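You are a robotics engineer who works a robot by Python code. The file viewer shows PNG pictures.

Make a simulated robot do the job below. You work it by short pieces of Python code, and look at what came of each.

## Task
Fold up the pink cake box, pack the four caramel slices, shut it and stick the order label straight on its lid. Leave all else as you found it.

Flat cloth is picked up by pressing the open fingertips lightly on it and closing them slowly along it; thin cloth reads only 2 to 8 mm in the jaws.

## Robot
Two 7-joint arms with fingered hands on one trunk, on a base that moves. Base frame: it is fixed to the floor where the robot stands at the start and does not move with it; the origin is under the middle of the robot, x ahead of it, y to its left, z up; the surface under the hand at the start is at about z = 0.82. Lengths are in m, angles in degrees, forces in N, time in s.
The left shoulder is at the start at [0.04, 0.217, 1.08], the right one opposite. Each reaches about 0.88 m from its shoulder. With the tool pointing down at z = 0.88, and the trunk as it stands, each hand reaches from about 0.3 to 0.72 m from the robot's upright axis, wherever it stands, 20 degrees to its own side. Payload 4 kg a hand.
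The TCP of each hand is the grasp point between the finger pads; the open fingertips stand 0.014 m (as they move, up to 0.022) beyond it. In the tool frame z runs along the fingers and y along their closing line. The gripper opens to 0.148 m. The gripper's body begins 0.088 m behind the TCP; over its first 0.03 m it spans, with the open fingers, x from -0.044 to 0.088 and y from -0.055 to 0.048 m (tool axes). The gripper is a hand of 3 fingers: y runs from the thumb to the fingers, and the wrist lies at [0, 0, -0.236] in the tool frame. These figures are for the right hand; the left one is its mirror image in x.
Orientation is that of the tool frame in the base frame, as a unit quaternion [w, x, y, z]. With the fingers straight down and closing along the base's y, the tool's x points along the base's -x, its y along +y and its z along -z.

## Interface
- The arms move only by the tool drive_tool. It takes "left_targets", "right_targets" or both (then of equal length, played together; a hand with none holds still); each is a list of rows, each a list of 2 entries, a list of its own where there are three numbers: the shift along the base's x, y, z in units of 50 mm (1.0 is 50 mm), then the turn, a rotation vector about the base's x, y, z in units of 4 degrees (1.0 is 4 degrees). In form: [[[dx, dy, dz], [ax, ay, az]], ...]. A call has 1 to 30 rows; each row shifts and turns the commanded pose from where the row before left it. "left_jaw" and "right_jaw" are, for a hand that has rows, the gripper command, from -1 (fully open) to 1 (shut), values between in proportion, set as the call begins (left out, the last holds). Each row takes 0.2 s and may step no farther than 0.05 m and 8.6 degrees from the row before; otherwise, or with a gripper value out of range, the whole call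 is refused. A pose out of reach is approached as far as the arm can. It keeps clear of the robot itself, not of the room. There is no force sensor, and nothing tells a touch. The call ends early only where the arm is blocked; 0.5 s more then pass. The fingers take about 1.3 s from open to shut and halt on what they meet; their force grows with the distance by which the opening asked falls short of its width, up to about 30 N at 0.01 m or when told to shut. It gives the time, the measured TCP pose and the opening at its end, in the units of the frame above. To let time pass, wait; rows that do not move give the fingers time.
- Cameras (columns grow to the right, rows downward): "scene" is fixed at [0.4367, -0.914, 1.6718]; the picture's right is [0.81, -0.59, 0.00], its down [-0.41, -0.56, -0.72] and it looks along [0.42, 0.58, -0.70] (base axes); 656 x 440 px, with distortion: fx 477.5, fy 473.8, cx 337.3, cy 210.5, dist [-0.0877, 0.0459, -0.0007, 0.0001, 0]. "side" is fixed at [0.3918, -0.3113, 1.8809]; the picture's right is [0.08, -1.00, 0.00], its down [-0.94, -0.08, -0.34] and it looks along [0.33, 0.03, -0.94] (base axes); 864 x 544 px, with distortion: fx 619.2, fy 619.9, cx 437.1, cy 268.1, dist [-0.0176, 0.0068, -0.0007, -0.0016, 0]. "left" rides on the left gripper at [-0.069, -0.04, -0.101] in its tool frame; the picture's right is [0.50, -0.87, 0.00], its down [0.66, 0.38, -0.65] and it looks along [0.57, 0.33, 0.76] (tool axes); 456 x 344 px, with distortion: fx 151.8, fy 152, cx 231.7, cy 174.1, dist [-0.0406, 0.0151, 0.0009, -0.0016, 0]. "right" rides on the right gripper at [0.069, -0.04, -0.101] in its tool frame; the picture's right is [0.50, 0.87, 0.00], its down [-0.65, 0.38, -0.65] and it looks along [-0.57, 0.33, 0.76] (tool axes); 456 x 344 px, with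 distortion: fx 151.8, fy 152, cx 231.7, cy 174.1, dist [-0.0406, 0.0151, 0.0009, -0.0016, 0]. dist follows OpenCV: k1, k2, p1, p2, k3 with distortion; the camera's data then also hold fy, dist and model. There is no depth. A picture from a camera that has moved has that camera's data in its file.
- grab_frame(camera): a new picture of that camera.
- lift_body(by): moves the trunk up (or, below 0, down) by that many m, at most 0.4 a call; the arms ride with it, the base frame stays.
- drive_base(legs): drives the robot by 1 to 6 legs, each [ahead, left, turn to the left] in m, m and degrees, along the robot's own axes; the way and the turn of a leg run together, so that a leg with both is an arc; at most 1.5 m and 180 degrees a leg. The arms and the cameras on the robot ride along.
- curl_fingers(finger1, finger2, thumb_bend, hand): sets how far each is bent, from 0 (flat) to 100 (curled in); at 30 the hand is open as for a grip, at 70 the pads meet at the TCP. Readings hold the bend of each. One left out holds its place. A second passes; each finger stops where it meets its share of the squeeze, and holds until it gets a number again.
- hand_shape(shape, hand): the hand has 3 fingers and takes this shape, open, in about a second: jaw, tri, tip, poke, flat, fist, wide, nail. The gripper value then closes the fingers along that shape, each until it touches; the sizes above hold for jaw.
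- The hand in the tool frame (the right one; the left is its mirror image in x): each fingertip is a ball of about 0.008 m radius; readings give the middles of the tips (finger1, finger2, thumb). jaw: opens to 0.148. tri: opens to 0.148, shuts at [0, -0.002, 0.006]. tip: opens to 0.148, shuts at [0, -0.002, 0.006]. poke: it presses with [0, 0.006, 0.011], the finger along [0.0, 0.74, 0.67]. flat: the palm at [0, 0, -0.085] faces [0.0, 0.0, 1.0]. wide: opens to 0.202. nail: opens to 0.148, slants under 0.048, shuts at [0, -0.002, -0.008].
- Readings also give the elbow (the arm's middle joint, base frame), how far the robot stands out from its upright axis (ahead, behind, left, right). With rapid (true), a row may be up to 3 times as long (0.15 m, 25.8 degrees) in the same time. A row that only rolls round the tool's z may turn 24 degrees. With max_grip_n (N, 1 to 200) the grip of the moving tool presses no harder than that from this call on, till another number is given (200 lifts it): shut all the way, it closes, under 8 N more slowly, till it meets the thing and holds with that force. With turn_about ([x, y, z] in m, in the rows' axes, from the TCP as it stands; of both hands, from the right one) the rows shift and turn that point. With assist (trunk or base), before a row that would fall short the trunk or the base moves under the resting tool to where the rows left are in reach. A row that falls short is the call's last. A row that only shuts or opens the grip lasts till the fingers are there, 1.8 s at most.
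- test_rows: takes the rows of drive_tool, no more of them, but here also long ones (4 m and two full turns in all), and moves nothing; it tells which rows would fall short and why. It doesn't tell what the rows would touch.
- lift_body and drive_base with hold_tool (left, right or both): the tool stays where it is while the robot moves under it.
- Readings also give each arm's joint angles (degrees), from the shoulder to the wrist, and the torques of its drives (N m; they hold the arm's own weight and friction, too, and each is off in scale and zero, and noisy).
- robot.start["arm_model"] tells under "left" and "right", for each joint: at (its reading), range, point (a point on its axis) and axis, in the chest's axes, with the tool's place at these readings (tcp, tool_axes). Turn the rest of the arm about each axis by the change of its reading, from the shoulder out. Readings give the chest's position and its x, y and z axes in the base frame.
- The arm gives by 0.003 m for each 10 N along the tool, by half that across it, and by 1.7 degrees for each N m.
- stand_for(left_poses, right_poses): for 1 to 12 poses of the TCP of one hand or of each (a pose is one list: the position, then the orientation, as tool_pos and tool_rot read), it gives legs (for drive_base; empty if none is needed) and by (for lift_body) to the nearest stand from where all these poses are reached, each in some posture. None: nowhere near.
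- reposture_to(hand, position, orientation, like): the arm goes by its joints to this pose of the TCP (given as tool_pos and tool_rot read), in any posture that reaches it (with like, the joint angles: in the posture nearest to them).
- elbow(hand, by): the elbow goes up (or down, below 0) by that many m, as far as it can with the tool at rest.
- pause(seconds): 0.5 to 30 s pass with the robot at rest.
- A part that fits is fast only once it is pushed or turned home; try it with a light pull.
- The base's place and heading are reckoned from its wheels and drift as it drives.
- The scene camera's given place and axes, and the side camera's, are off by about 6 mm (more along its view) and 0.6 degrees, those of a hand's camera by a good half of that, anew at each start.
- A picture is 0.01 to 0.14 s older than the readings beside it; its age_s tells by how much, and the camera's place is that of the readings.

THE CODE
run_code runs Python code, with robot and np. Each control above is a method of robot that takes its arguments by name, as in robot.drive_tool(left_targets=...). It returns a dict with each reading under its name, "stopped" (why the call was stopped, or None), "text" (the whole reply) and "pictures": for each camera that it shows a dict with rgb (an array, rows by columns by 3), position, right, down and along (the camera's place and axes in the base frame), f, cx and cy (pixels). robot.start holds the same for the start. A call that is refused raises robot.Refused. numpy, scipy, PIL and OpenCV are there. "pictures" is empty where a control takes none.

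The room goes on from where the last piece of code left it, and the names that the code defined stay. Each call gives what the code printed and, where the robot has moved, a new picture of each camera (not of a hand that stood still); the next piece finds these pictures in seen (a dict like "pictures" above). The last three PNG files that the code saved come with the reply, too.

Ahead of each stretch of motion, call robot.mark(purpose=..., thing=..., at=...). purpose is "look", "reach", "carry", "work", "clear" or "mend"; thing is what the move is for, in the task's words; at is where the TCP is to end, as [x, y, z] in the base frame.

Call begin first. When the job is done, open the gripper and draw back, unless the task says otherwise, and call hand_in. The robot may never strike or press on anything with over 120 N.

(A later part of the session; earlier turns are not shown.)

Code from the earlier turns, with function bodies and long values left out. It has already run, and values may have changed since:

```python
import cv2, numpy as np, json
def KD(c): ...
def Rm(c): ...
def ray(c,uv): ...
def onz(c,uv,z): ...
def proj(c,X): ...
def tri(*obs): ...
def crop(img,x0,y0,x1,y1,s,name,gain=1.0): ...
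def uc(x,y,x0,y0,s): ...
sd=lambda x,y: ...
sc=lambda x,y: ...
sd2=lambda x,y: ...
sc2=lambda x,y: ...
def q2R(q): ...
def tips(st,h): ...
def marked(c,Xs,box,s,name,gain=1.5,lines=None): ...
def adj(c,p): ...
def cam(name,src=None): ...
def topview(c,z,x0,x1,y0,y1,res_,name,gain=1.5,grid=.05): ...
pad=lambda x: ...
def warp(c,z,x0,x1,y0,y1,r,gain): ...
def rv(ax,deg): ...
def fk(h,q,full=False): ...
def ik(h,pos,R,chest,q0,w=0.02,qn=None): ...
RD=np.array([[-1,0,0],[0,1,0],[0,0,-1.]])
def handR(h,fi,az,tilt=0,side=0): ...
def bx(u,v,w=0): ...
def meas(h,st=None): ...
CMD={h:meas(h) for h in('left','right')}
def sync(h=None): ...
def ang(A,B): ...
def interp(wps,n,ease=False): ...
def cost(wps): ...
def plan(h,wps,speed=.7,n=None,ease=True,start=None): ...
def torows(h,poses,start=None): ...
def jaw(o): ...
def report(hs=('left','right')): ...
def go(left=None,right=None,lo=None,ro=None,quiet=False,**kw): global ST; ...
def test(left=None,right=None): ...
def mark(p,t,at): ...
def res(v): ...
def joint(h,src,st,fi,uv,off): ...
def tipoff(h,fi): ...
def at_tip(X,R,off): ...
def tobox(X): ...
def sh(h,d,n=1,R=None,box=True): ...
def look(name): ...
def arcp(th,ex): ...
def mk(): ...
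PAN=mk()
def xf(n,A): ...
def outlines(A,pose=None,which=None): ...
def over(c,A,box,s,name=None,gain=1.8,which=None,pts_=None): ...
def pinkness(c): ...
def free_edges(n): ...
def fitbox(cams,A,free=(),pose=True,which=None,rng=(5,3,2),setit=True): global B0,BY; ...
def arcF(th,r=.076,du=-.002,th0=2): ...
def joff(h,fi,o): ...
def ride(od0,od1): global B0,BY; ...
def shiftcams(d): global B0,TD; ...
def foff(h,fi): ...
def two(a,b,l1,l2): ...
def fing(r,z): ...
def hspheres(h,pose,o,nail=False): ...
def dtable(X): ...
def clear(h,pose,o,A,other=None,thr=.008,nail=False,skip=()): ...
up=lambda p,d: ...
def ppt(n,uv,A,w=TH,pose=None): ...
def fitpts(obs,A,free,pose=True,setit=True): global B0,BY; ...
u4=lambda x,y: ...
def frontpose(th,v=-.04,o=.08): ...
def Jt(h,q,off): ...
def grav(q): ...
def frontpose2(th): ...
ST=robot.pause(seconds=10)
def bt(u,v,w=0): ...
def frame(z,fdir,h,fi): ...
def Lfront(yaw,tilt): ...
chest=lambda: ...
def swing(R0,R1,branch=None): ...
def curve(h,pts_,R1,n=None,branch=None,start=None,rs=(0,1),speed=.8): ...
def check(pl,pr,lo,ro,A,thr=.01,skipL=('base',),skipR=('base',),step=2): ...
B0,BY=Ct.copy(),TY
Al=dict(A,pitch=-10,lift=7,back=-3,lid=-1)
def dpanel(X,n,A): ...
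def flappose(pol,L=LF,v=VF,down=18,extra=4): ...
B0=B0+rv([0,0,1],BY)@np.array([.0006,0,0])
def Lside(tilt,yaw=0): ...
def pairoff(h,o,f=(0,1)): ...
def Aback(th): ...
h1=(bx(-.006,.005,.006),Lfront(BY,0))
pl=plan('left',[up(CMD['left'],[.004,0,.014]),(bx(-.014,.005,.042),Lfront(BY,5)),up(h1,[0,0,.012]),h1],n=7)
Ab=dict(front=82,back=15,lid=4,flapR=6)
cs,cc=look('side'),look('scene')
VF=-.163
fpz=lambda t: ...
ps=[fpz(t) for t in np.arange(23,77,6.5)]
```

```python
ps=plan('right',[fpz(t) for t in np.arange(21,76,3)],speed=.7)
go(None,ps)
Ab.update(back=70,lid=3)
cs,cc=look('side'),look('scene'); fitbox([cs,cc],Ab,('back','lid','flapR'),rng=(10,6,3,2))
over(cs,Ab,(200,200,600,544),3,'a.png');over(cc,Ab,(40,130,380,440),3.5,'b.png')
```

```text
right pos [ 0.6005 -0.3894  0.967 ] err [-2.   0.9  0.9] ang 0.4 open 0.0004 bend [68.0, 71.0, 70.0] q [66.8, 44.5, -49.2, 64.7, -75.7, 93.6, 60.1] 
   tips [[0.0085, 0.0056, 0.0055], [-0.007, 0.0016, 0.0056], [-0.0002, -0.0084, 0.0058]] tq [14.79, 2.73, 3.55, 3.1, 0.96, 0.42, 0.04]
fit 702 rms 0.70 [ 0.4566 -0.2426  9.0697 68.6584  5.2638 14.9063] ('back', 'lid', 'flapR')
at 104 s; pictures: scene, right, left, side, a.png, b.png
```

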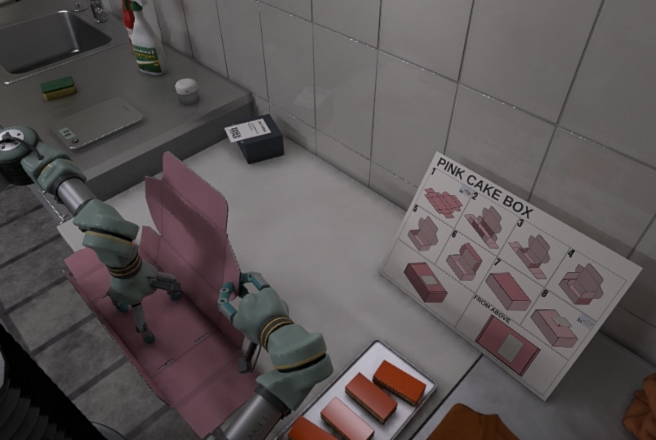

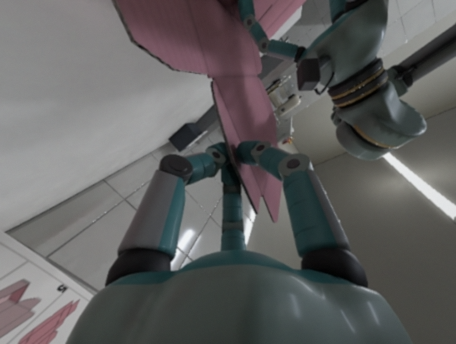

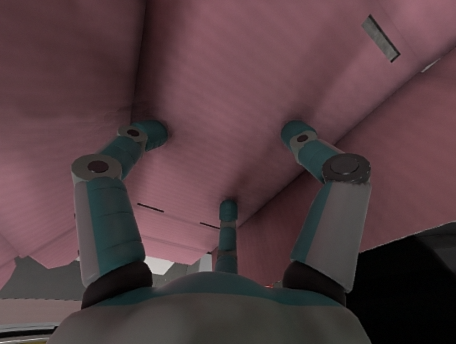

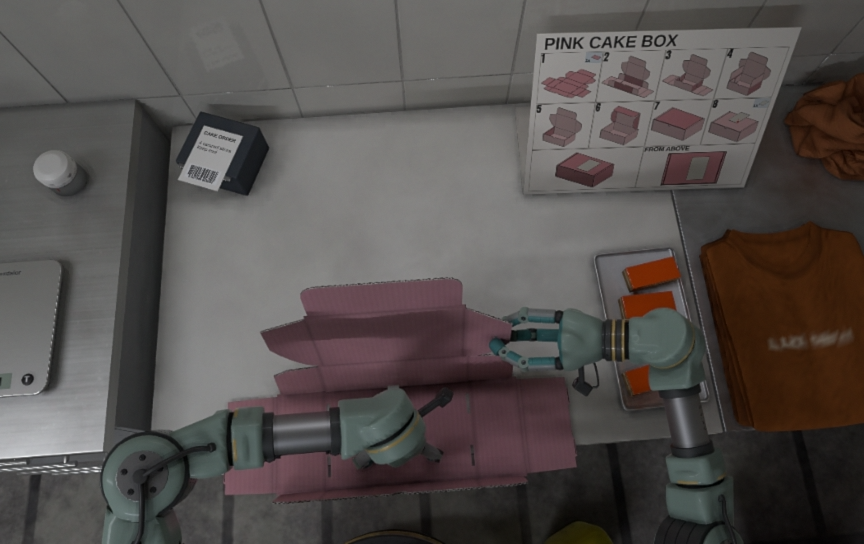

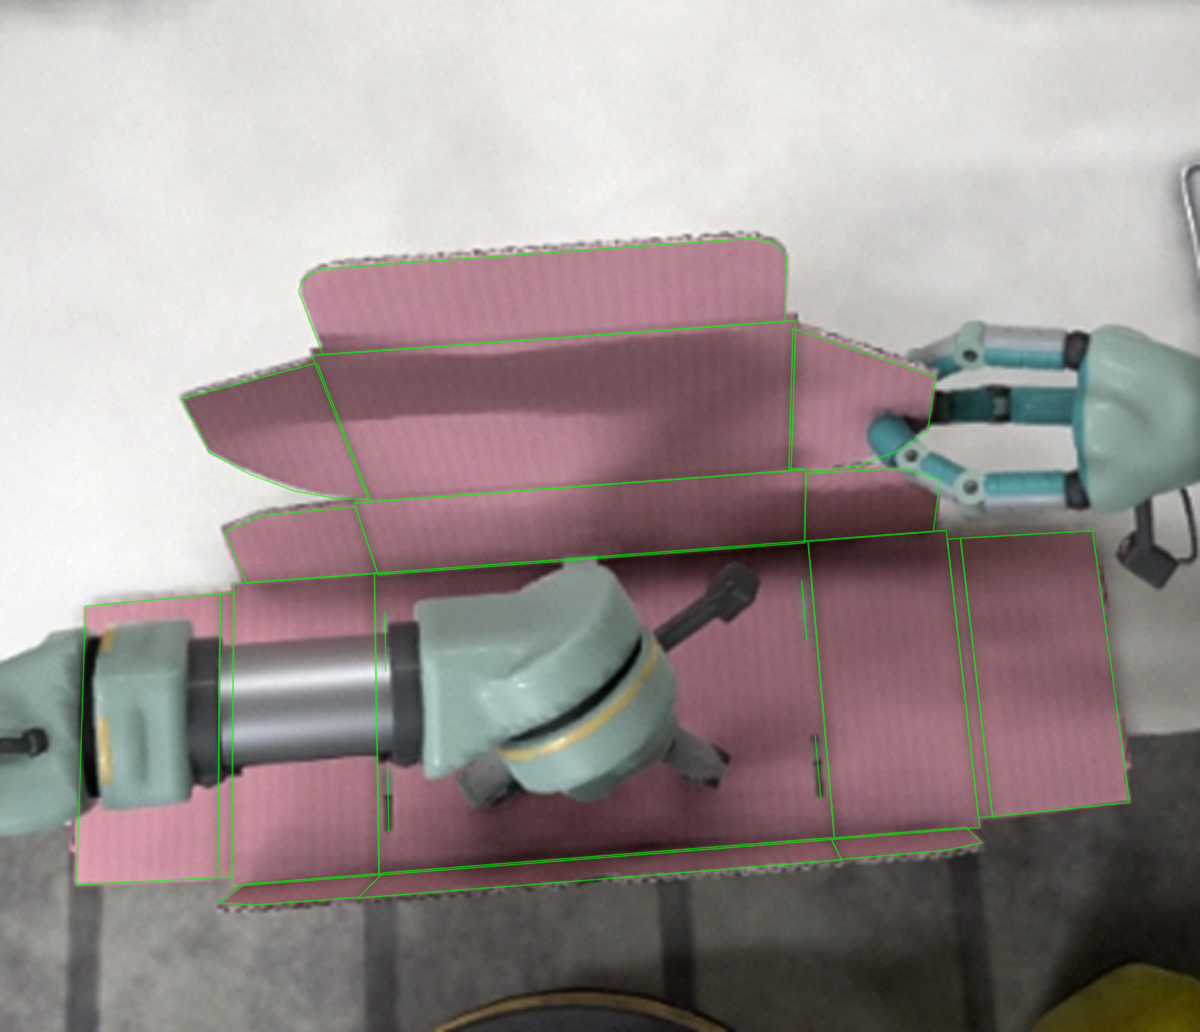

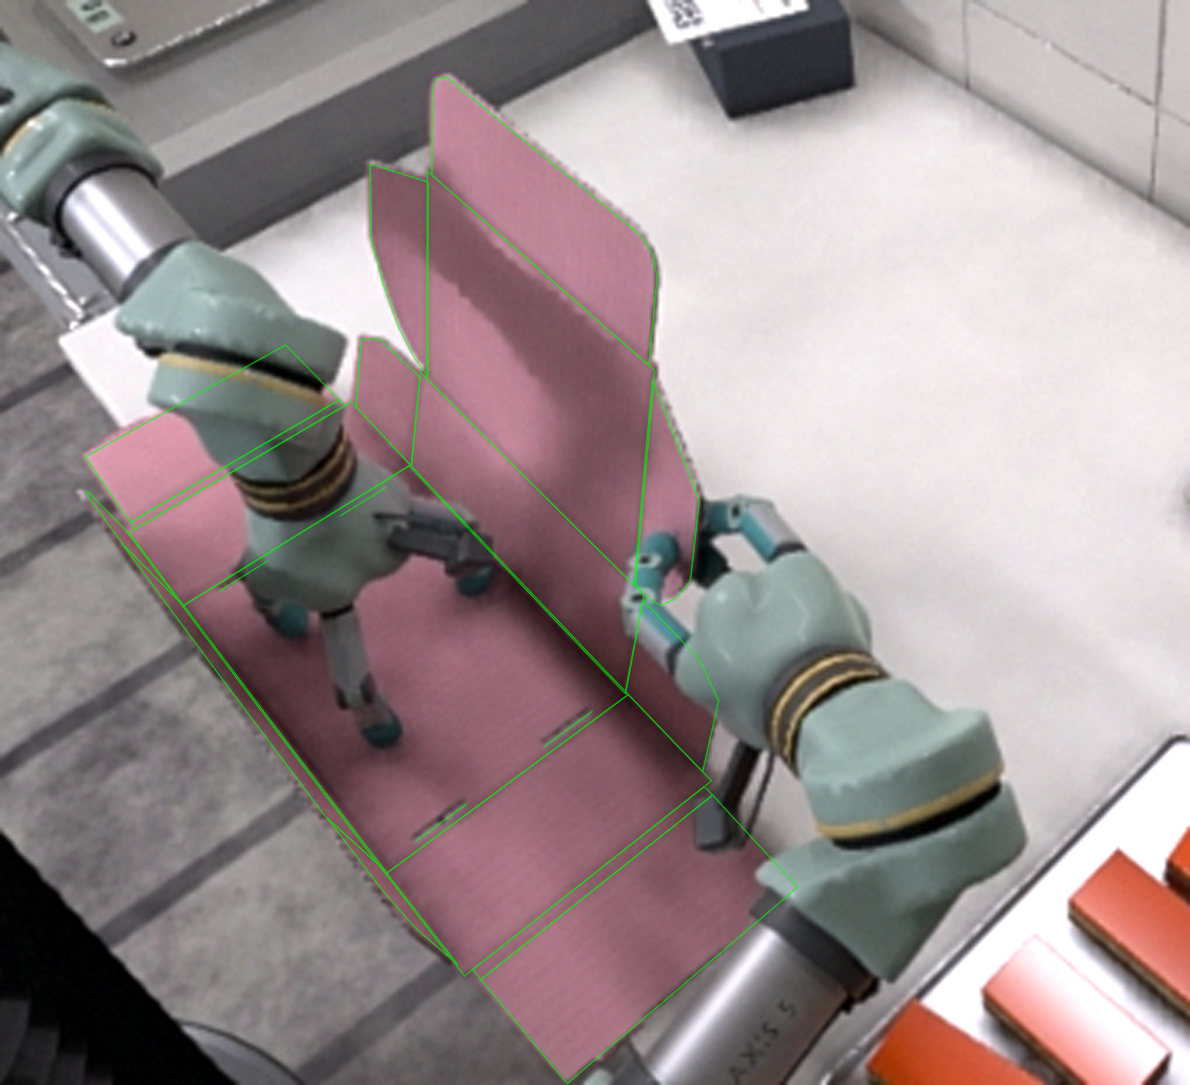

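```python
h2=at_tip(bx(.012,.262,.003),Lside(32),pairoff('left',.08))
pl=[up(CMD['left'],[0,0,.012]),up(CMD['left'],[0,.003,.024])]
pl+=curve('left',[bx(-.002,.12,.04),h2[0]+[0,0,.022],h2[0]],h2[1],start=pl[-1],n=11,rs=(0,.85))
check(pl,None,.085,.004,dict(Ab,back=35),thr=.008,skipL=(),skipR=tuple(PAN),step=1)
ps=plan('right',[fpz(t) for t in np.arange(72,35,-3)],speed=.8)
mark('work','back wall of the cake box',ps[-1][0])
go(None,ps)
```

```text
0 L[ base:f0d 2,f1d 2,f2d 2 | table:f0d 4,f1d 4,f2d 4 ] R[  ]
11 L[ inL:f0d 4,f1d 4 | table:f0d 6,f1d 6 ] R[  ]
12 L[ inL:f0m 3,f0d -8,f1m 3,f1d -8 | table:f0m 5,f0d -6,f1m 5,f1d -6 ] R[  ]
right pos [ 0.6806 -0.3769  0.9093] err [-0.9  0.1  1.7] ang 0.5 open 0.0015 bend [69.0, 70.0, 70.0] q [65.6, 37.2, -50.7, 52.2, -74.8, 79.6, 102.6] 
   tips [[0.0091, 0.0056, 0.0054], [-0.0073, 0.003, 0.0046], [-0.0006, -0.0073, 0.0059]] tq [14.75, 1.52, 3.11, 4.32, 0.85, 0.25, 0.11]
at 106 s; pictures: scene, right, side
```

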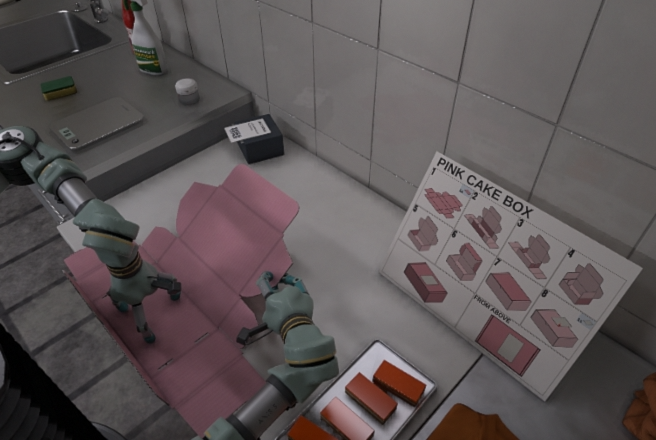

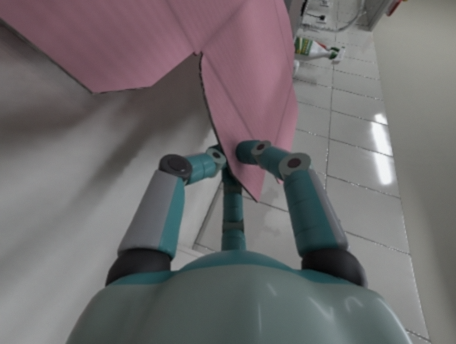

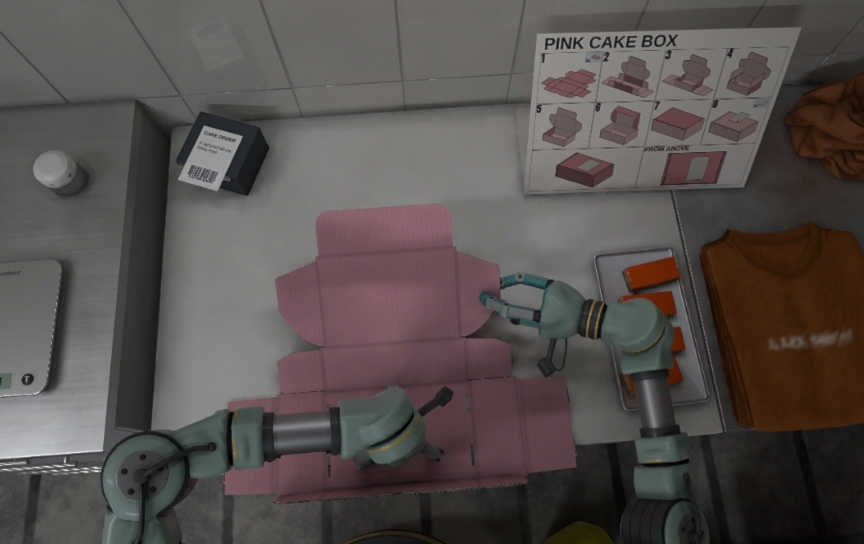

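```python
Ab.update(back=34,lid=1,flapR=6); fitbox([cam('side'),cam('scene')],Ab,('back','lid','flapR'),rng=(6,3,2))
go(None,plan('right',[fpz(28)],n=2))
mark('reach','left side panel of the cake box',h2[0])
go(pl[:2],quiet=True); go(pl[2:],lo=.08)
Ab.update(back=27)
cs,cc=look('side'),look('scene'); fitbox([cs,cc],Ab,('back','lid','flapR','front'),rng=(10,6,3,2))
over(cs,Ab,(200,180,600,544),3,'a.png'); print(tobox(tips(ST,'left')).round(3),tobox(tips(ST,'right')).round(3))
```

```text
fit 735 rms 0.68 [ 0.457  -0.2422  9.056  34.0789 -1.8975 12.1182] ('back', 'lid', 'flapR')
right pos [ 0.6919 -0.3758  0.8902] err [-0.3 -0.8  0.6] ang 0.2 open 0.0014 bend [68.0, 70.0, 70.0] q [64.1, 36.0, -50.6, 50.7, -73.9, 75.9, 112.3] 
   tips [[0.0085, 0.0056, 0.0053], [-0.0073, 0.003, 0.0046], [-0.0006, -0.0073, 0.0059]] tq [14.57, 1.58, 3.03, 4.37, 0.95, 0.35, 0.14]
left pos [0.4327 0.0032 0.8476] err [2.8 2.1 7.8] ang 0.4 open 0.0785 bend [50.0, 49.0, 48.0] q [80.5, 58.9, -83.1, 109.0, -96.9, 76.8, -61.9] 
   tips [[-0.0399, 0.0204, 0.0053], [0.0424, 0.0207, 0.0048], [-0.0005, -0.0487, 0.0055]] tq [6.75, 0.56, 1.08, 1.95, -0.33, -0.14, -0.04]
fit 724 rms 0.68 [ 0.4574 -0.2371  8.3472 26.6086 -2.7958  9.5591 81.6711] ('back', 'lid', 'flapR', 'front')
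[[ 0.05   0.256  0.013]
 [-0.032  0.256  0.014]
 [ 0.012  0.197  0.049]] [[ 0.211 -0.159  0.079]
 [ 0.221 -0.167  0.07 ]
 [ 0.21  -0.164  0.064]]
at 111 s; pictures: scene, right, left, side, a.png
```

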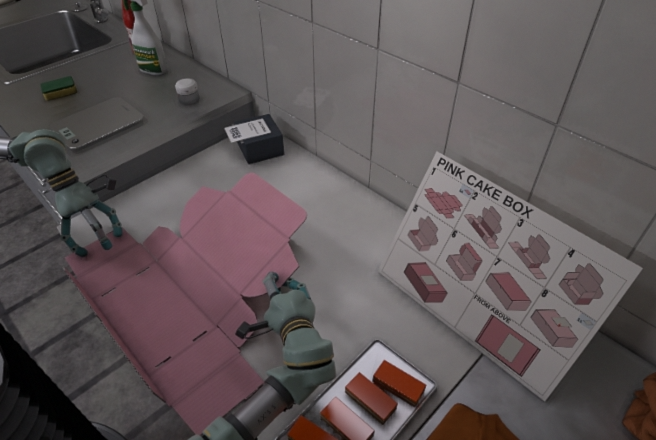

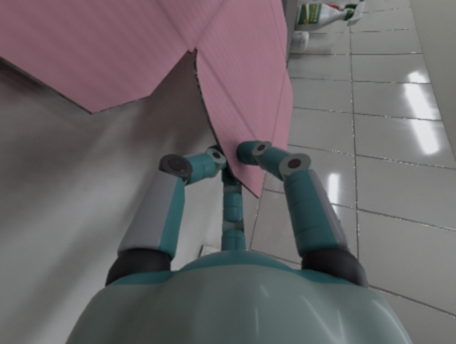

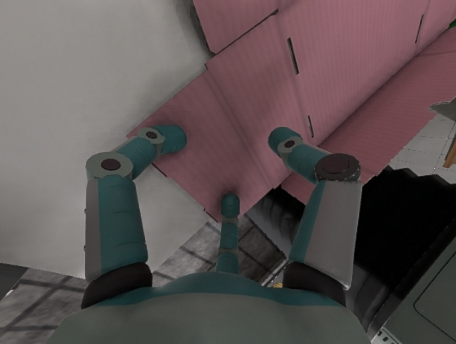

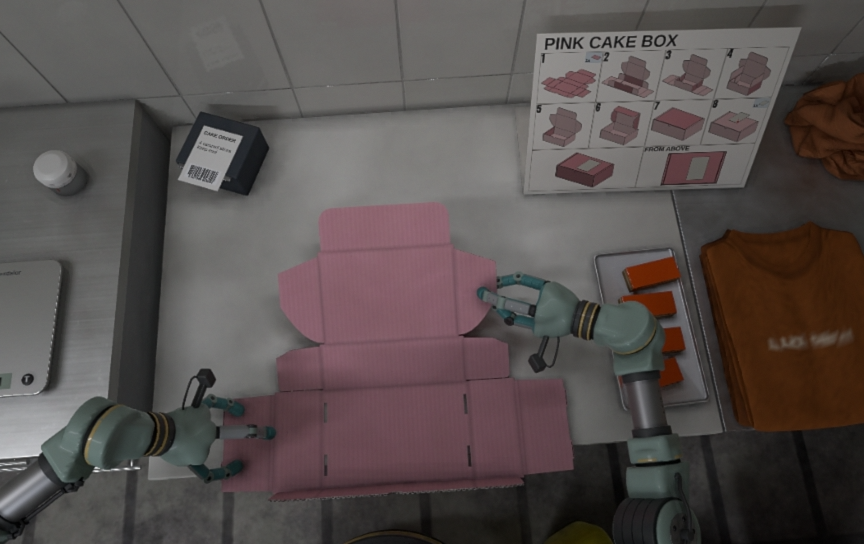

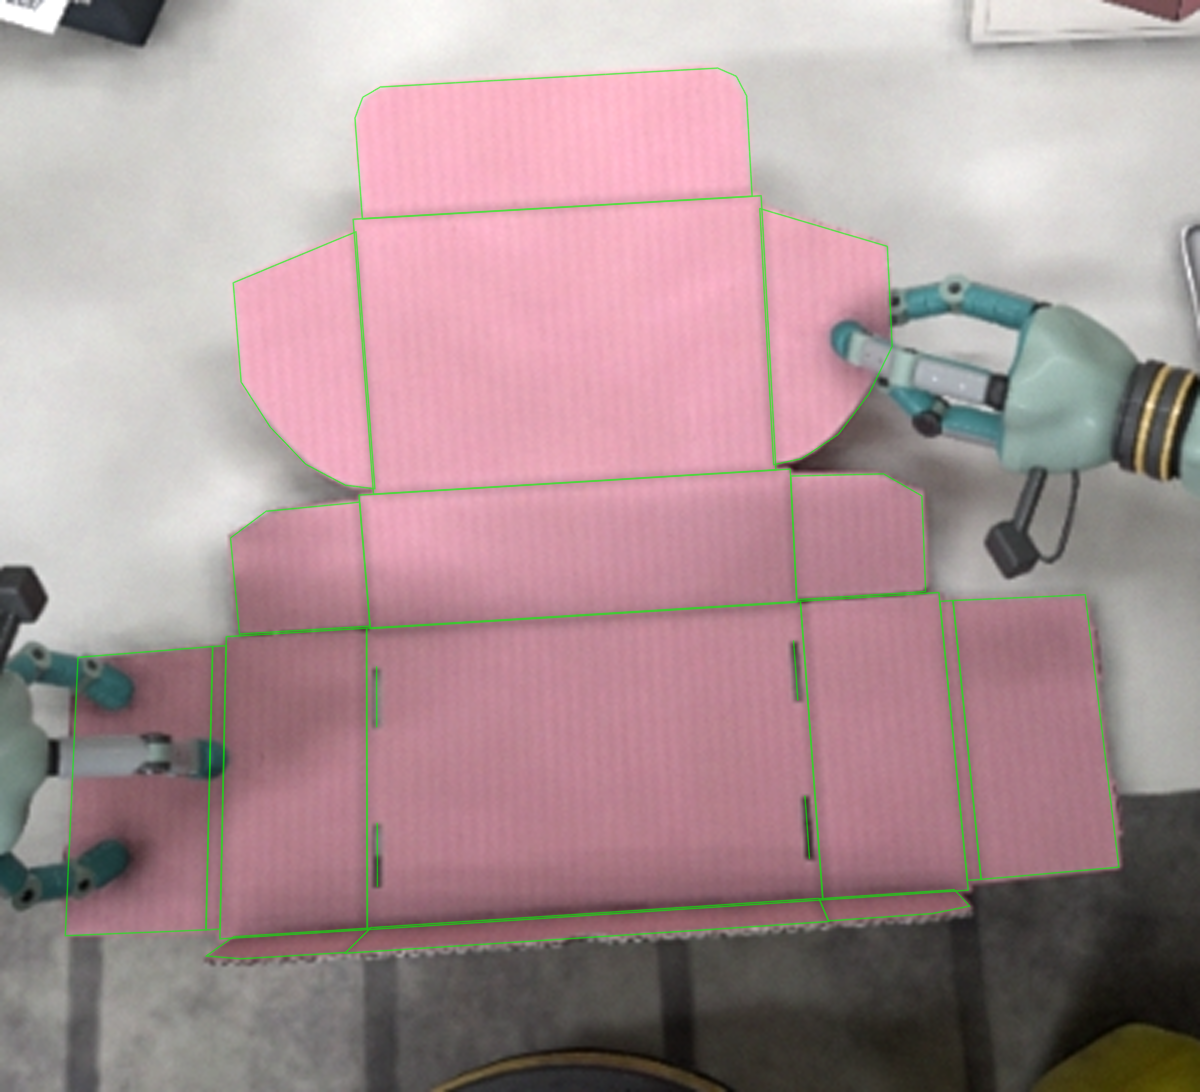

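```python
fpz=lambda t:flappose(t,L=.151,v=VF,extra=2)
ps=plan('right',[fpz(t) for t in np.arange(30,121,3)],speed=.75)
mark('work','back wall of the cake box',ps[-1][0])
go(sh('left',[0,0,-.007],2),[CMD['right']]+ps)
Ab.update(back=113,lid=5,flapR=15)
cs,cc=look('side'),look('scene'); fitbox([cs,cc],Ab,('back','lid','flapR'),rng=(12,8,4,2))
over(cs,Ab,(200,280,600,544),3.6,'a.png');over(cc,Ab,(20,130,360,440),3.5,'b.png')
```

```text
left pos [ 4.334e-01 -2.000e-04  8.505e-01] err [ 3.5 -1.3 17.7] ang 0.7 open 0.08 bend [49.0, 48.0, 48.0] q [80.8, 58.3, -83.2, 108.3, -96.6, 77.5, -62.6] 
   tips [[-0.0424, 0.0235, 0.0056], [0.0418, 0.0234, 0.0055], [-0.0005, -0.0487, 0.0055]] tq [-1.16, 4.04, -4.85, -0.11, -2.81, 0.36, -0.05]
right pos [ 0.4864 -0.4025  0.9561] err [-2.   0.6  1.9] ang 0.4 open 0.0 bend [68.0, 71.0, 70.0] q [51.2, 57.8, -40.6, 92.1, -69.2, 85.9, 25.8] 
   tips [[0.0085, 0.0056, 0.0053], [-0.0078, 0.0018, 0.0043], [-0.0004, -0.0081, 0.0064]] tq [11.22, 6.7, 4.39, 2.46, 0.93, 0.38, 0.03]
fit 756 rms 0.73 [  0.4562  -0.2395   8.0956 103.3803  14.2596 -22.1633] ('back', 'lid', 'flapR')
at 115 s; pictures: scene, right, left, side, a.png, b.png
```

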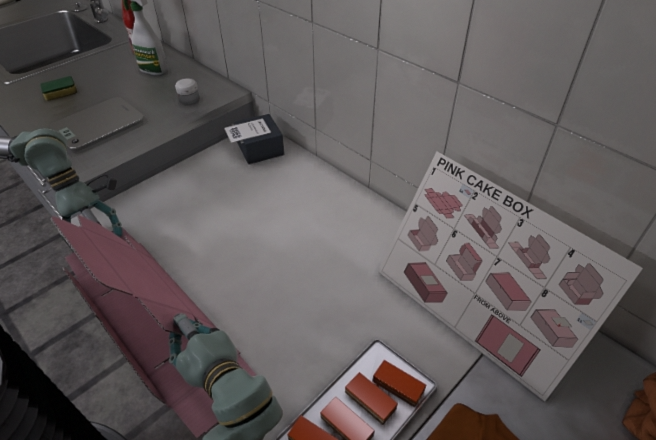

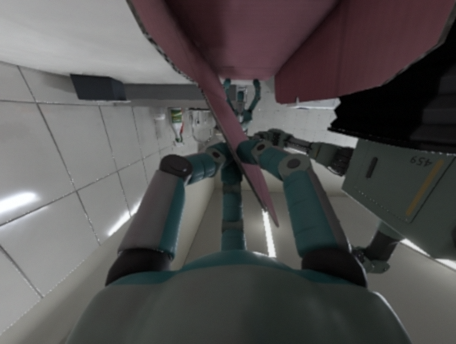

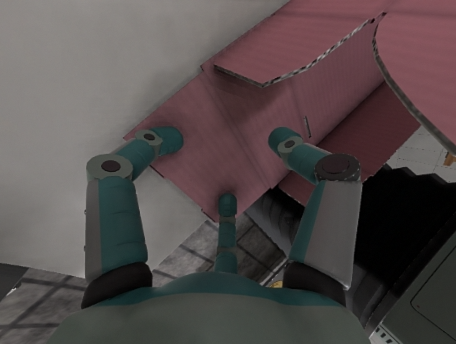

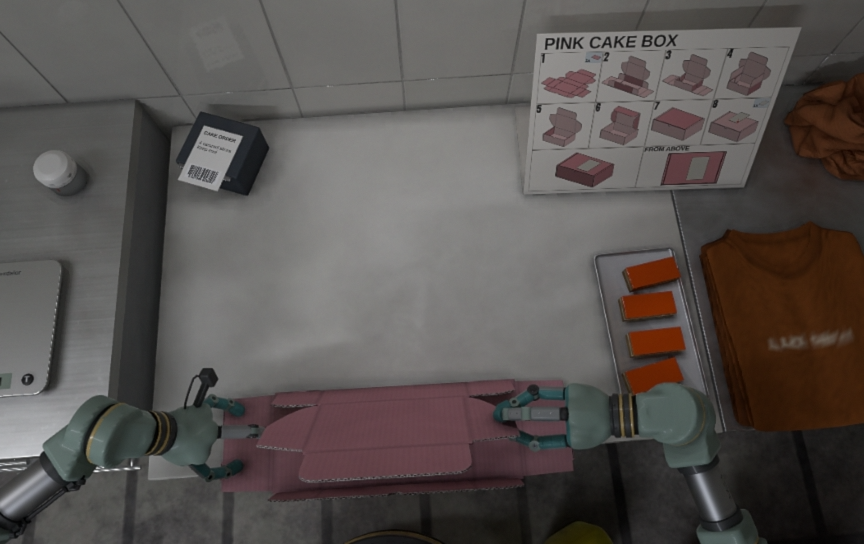

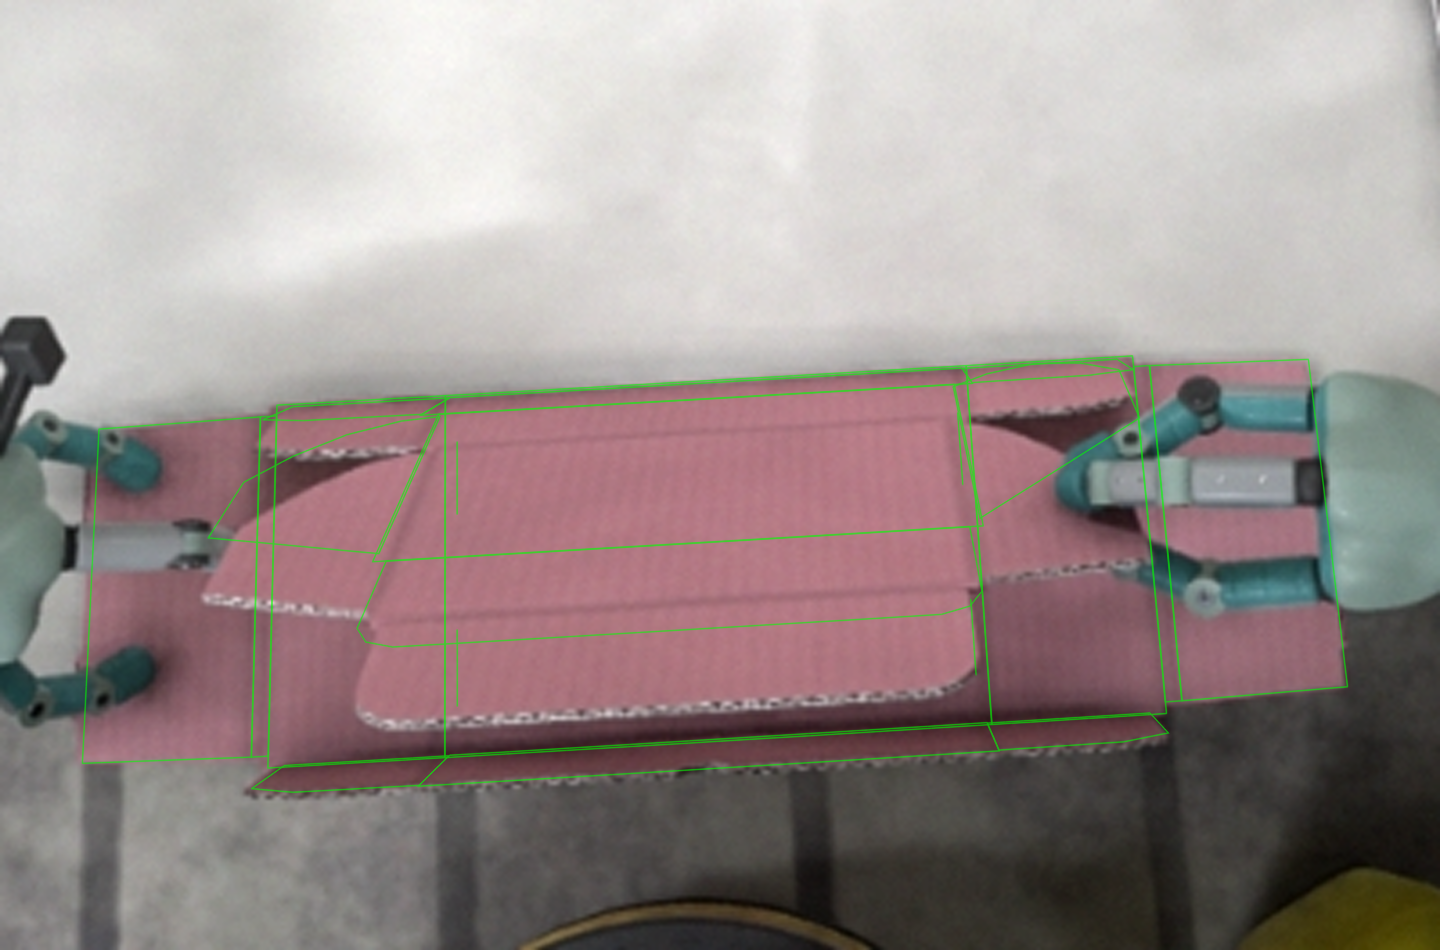

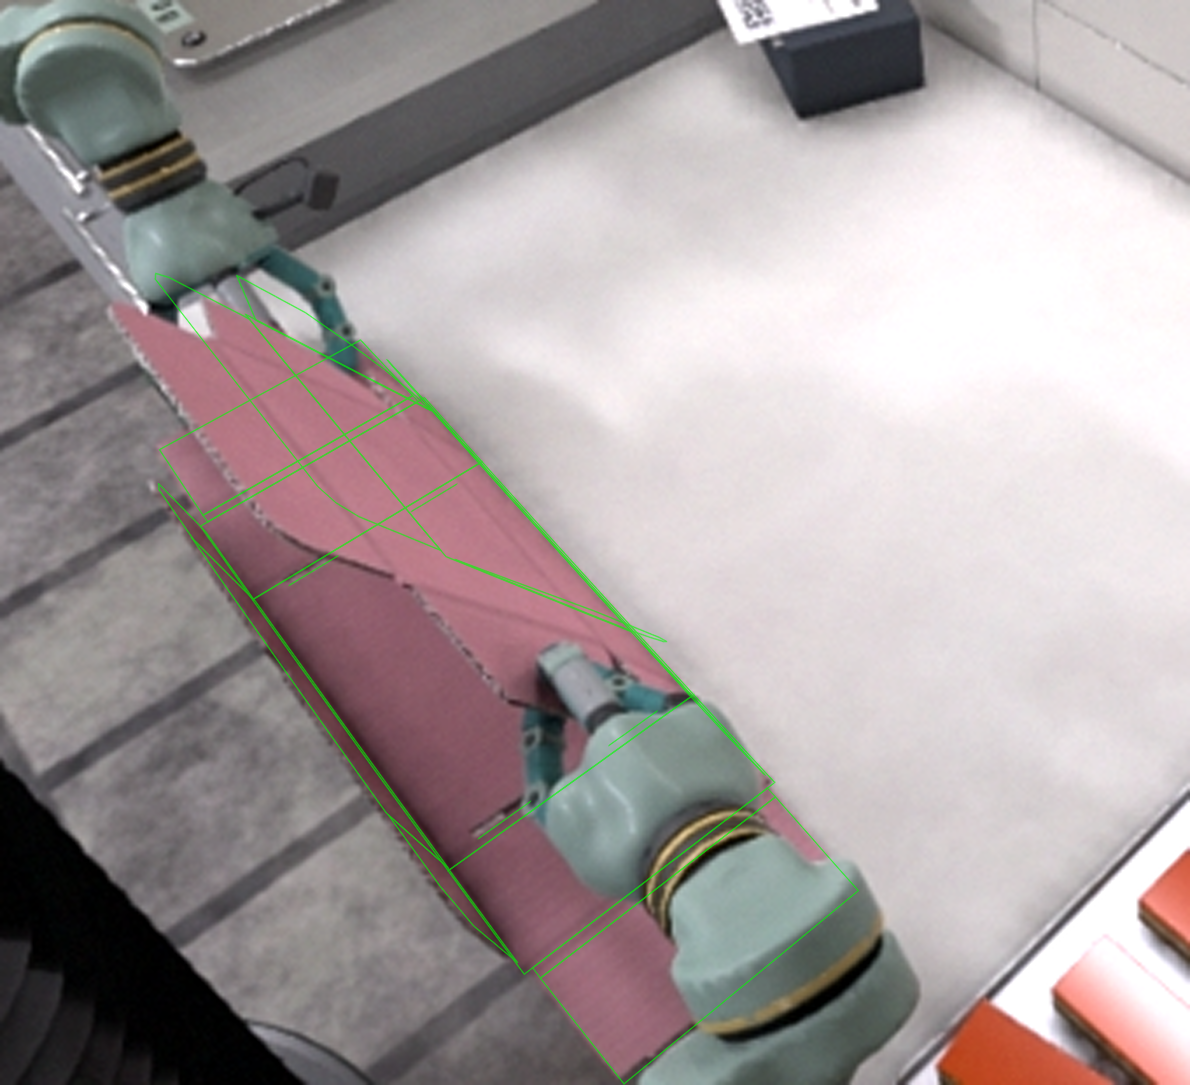

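```python
u36=lambda x,y:uc(x,y,200,280,3.6)
fitpts([(cs,'lid',(157,112),u36(425,447)),(cs,'lid',(157,-112),u36(945,418)),(cs,'lid',(310,112),u36(370,624)),(cs,'lid',(310,-112),u36(980,588)),(cs,'flapL',(279,180),u36(203,598)),(cs,'front',(-156,0),u36(700,772))],Ab,('back','lid','front'),pose=False)
ps=plan('right',[fpz(t) for t in np.arange(123,142,3)],speed=.6)
go(None,ps)
Ab.update(back=135,lid=7,flapR=18)
cs,cc,cl=look('side'),look('scene'),look('left')
over(cs,Ab,(200,330,600,544),3.6,'a.png');over(cl,Ab,(0,0,456,290),3,'b.png')
```

```text
pts [ 0.4562 -0.2395  8.0956] {'back': np.float64(115.0), 'lid': np.float64(6.1), 'front': np.float64(81.3)} res [4.2 2.9 1.8 1.6 2.7 2.5]
right pos [ 0.4418 -0.4096  0.92  ] err [-2.5  2.   0.7] ang 0.4 open 0.0006 bend [68.0, 71.0, 70.0] q [38.8, 62.6, -34.5, 101.3, -66.8, 80.2, 5.1] 
   tips [[0.0098, 0.0064, 0.0074], [-0.0068, 0.0014, 0.0053], [-0.0004, -0.0081, 0.0064]] tq [8.54, 8.94, 4.08, 2.47, 0.77, 0.49, -0.01]
at 117 s; pictures: scene, right, side, a.png, b.png
```

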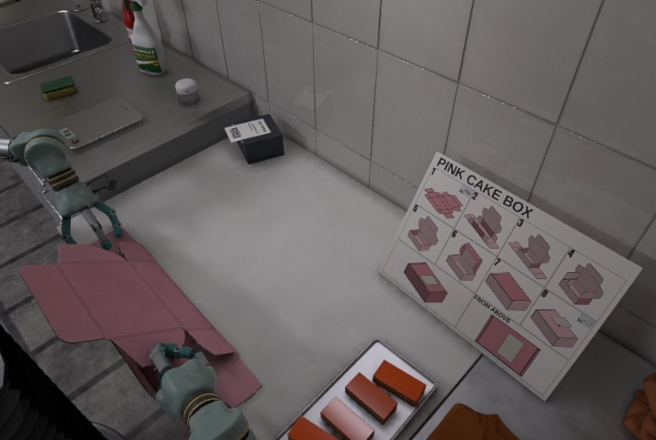

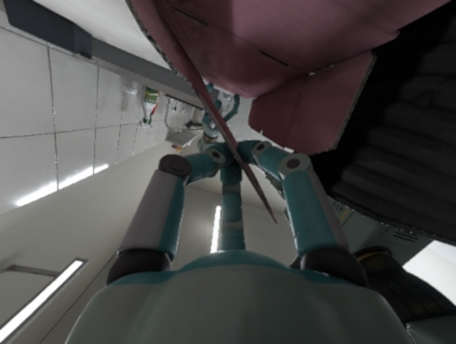

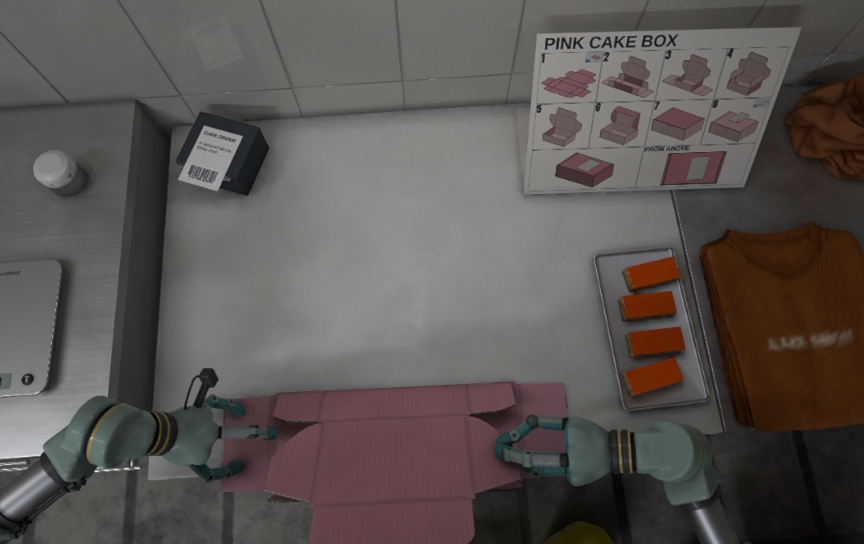

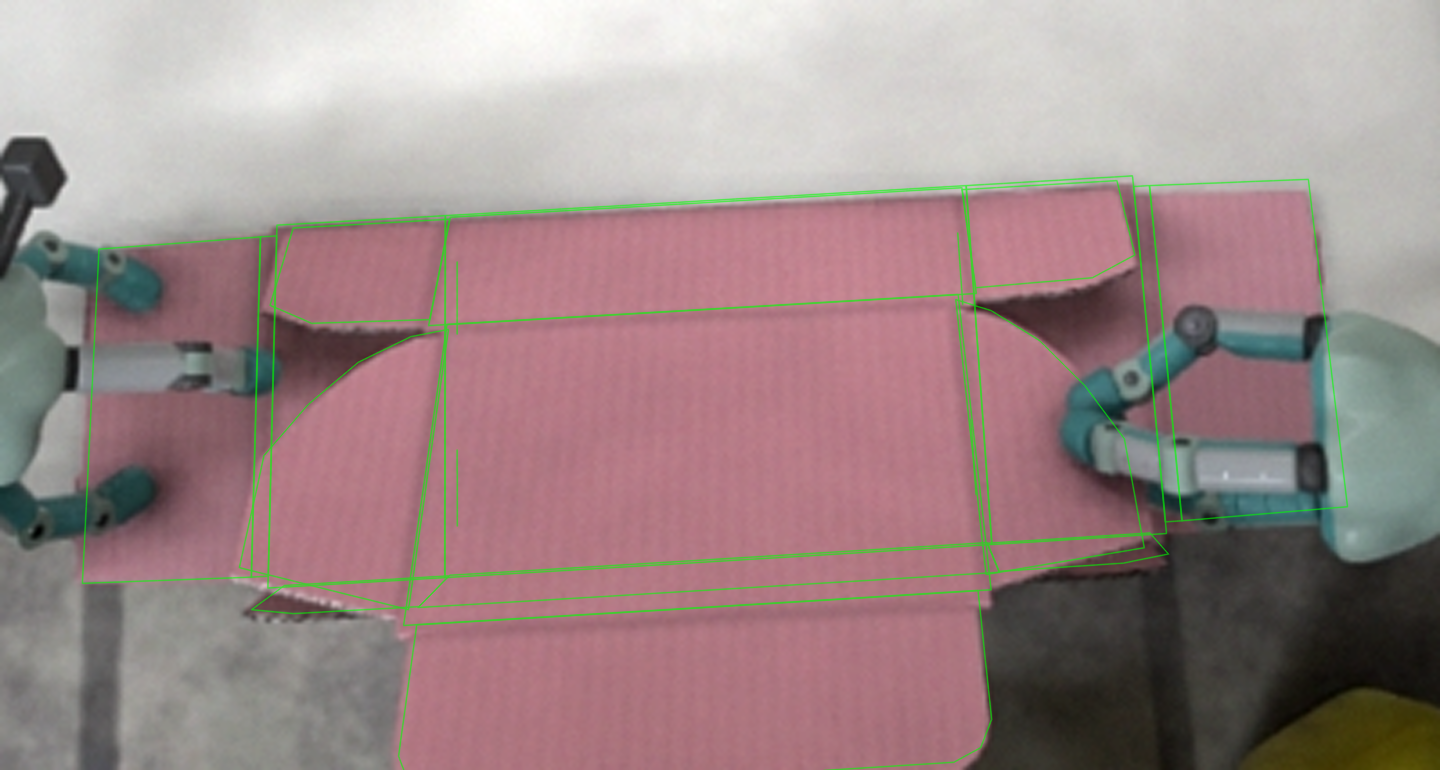

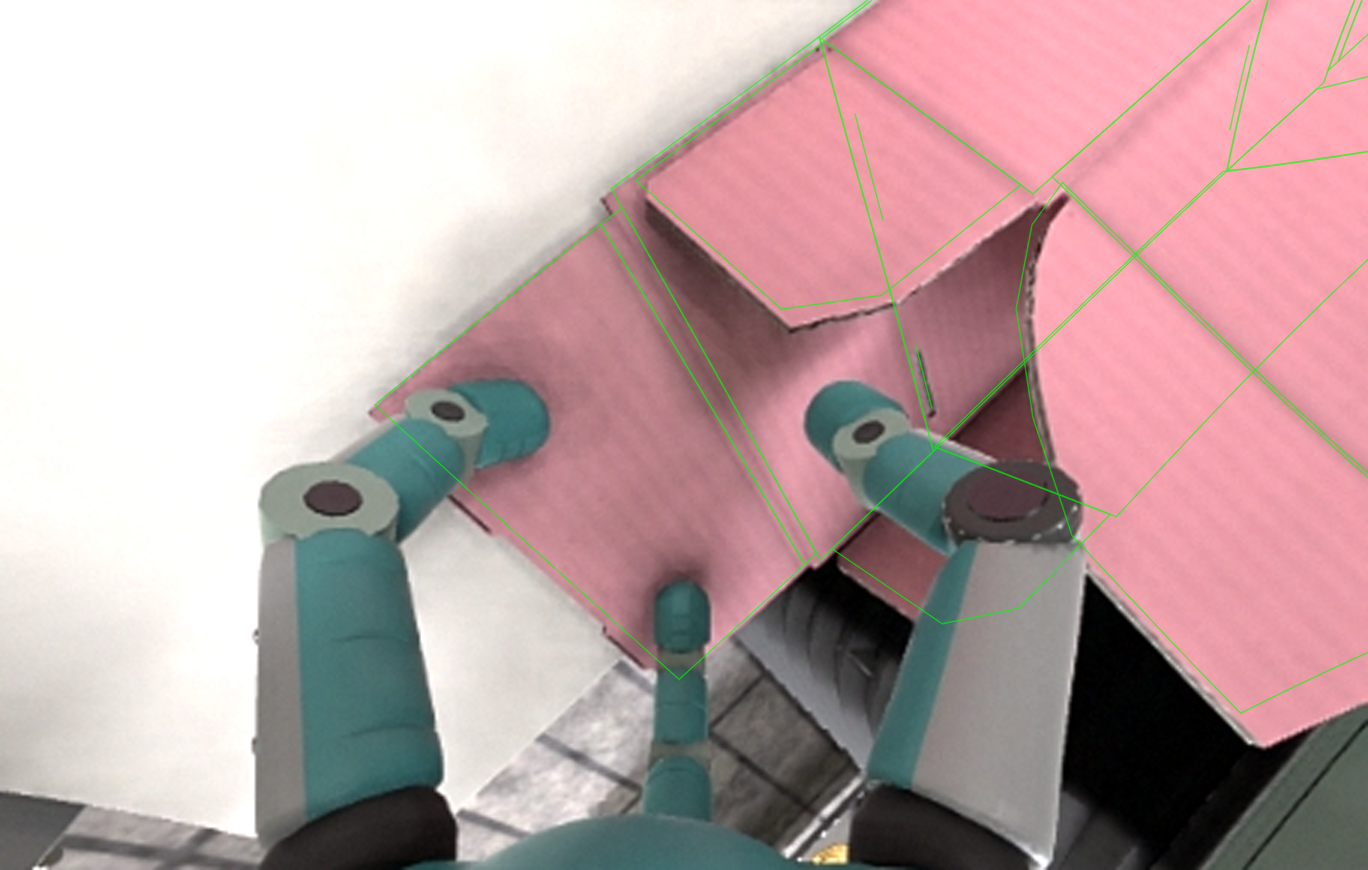

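```python
import inspect
print(B0,BY,Ab)
print(PAN)
mark('work','pink cake box back wall',CMD['right'][0])
ST=robot.pause(seconds=15); report()
```

```text
[ 0.45617719 -0.23948135  0.819     ] 8.09556077065882 {'front': np.float64(81.26912501263917), 'back': 135, 'lid': 7, 'flapR': 18}
{'base': (None, None, [(-80, -122), (80, -122), (80, 122), (-80, 122)]), 'front': ('base', ((-80, 0), (0, 1)), [(-80, -120), (-156, -120), (-156, 120), (-80, 120)]), 'back': ('base', ((80, 0), (0, -1)), [(80, -120), (157, -120), (157, 120), (80, 120)]), 'lid': ('back', ((157, 0), (0, -1)), [(157, -112), (310, -112), (310, 112), (157, 112)]), 'tuck': ('lid', ((310, 0), (0, -1)), [(310, -107), (365, -107), (376, -102), (381, -92), (381, 92), (376, 102), (365, 107), (310, 107)]), 'earFL': ('front', ((0, 120), (1, 0)), [(-81.5, 120), (-81.5, 193), (-138, 193), (-153, 172), (-154, 120)]), 'earBL': ('back', ((0, 120), (1, 0)), [(81.5, 120), (81.5, 193), (137, 193), (151, 172), (153, 120)]), 'sideL': ('base', ((0, 122), (1, 0)), [(-80, 122), (-80, 200.5), (80, 200.5), (80, 122)]), 'stripL': ('sideL', ((0, 200.5), (1, 0)), [(-75, 200.5), (-75, 208), (75, 208), (75, 200.5)]), 'inL': ('stripL', ((0, 208), (1, 0)), [(-75, 208), (-73.5, 283), (73.5, 283), (75, 208)]), 'flapL': ('lid', ((0, 111), (1, 0)), [(160, 111), (163, 127), (176, 148), (198, 166), (224, 180), (279, 180), (303, 111)]), 'earFR': ('front', ((0, -120), (-1, 0)), [(-81.5, -120), (-81.5, -193), (-138, -193), (-153, -172), (-154, -120)]), 'earBR': ('back', ((0, -120), (-1, 0)), [(81.5, -120), (81.5, -193), (137, -193), (151, -172), (153, -120)]), 'sideR': ('base', ((0, -122), (-1, 0)), [(-80, -122), (-80, -200.5), (80, -200.5), (80, -122)]), 'stripR': ('sideR', ((0, -200.5), (-1, 0)), [(-75, -200.5), (-75, -208), (75, -208), (75, -200.5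)]), 'inR': ('stripR', ((0, -208), (-1, 0)), [(-75, -208), (-73.5, -283), (73.5, -283), (75, -208)]), 'flapR': ('lid', ((0, -111), (-1, 0)), [(160, -111), (163, -127), (176, -148), (198, -166), (224, -180), (279, -180), (303, -111)])}
left pos [ 0.4333 -0.      0.8504] err [ 3.4 -1.1 17.6] ang 0.7 open 0.0801 bend [48.0, 48.0, 48.0] q [81.2, 58.4, -83.0, 108.7, -96.8, 77.7, -62.1] 
   tips [[-0.0423, 0.024, 0.0049], [0.0416, 0.0241, 0.0054], [-0.0005, -0.0487, 0.0055]] tq [-0.46, 2.88, -5.23, -0.43, -2.48, 0.52, -0.17]
right pos [ 0.4417 -0.4106  0.9212] err [-2.6  1.   1.9] ang 0.4 open 0.0006 bend [68.0, 71.0, 70.0] q [38.8, 62.6, -34.6, 101.2, -66.8, 80.4, 5.0] 
   tips [[0.0098, 0.0064, 0.0074], [-0.0067, 0.0018, 0.0047], [-0.0004, -0.0081, 0.0064]] tq [9.0, 8.7, 4.2, 2.45, 0.61, 0.22, 0.01]
at 132 s; pictures: scene, side
```

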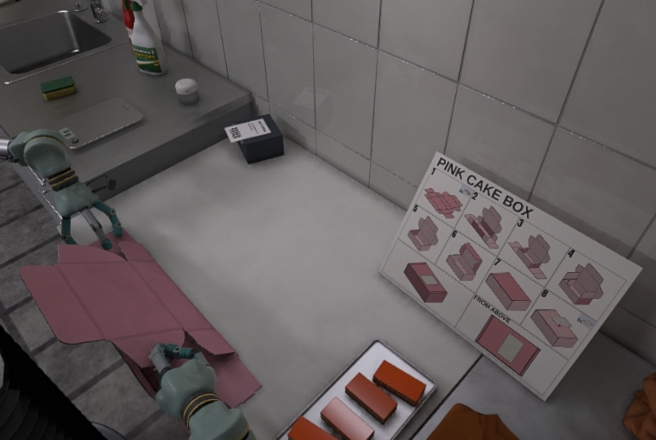

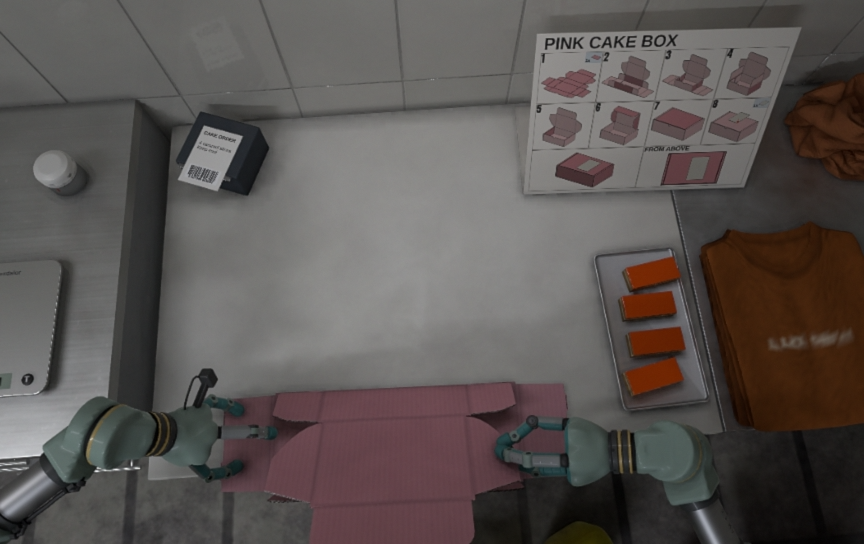

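```python
cs,cd=cam('scene'),cam('side')
A=dict(Ab); 
fitbox([cs,cd],A,free=('back','lid'),pose=True,setit=False)
over(cd,Ab,(180,340,640,544),3,'a.png'); over(cs,Ab,(0,200,300,440),4,'b.png')
```

```text
fit 573 rms 0.59 [  0.4528  -0.2371   7.4719 138.9924   3.3076] ('back', 'lid')
at 132 s; pictures: a.png, b.png
```

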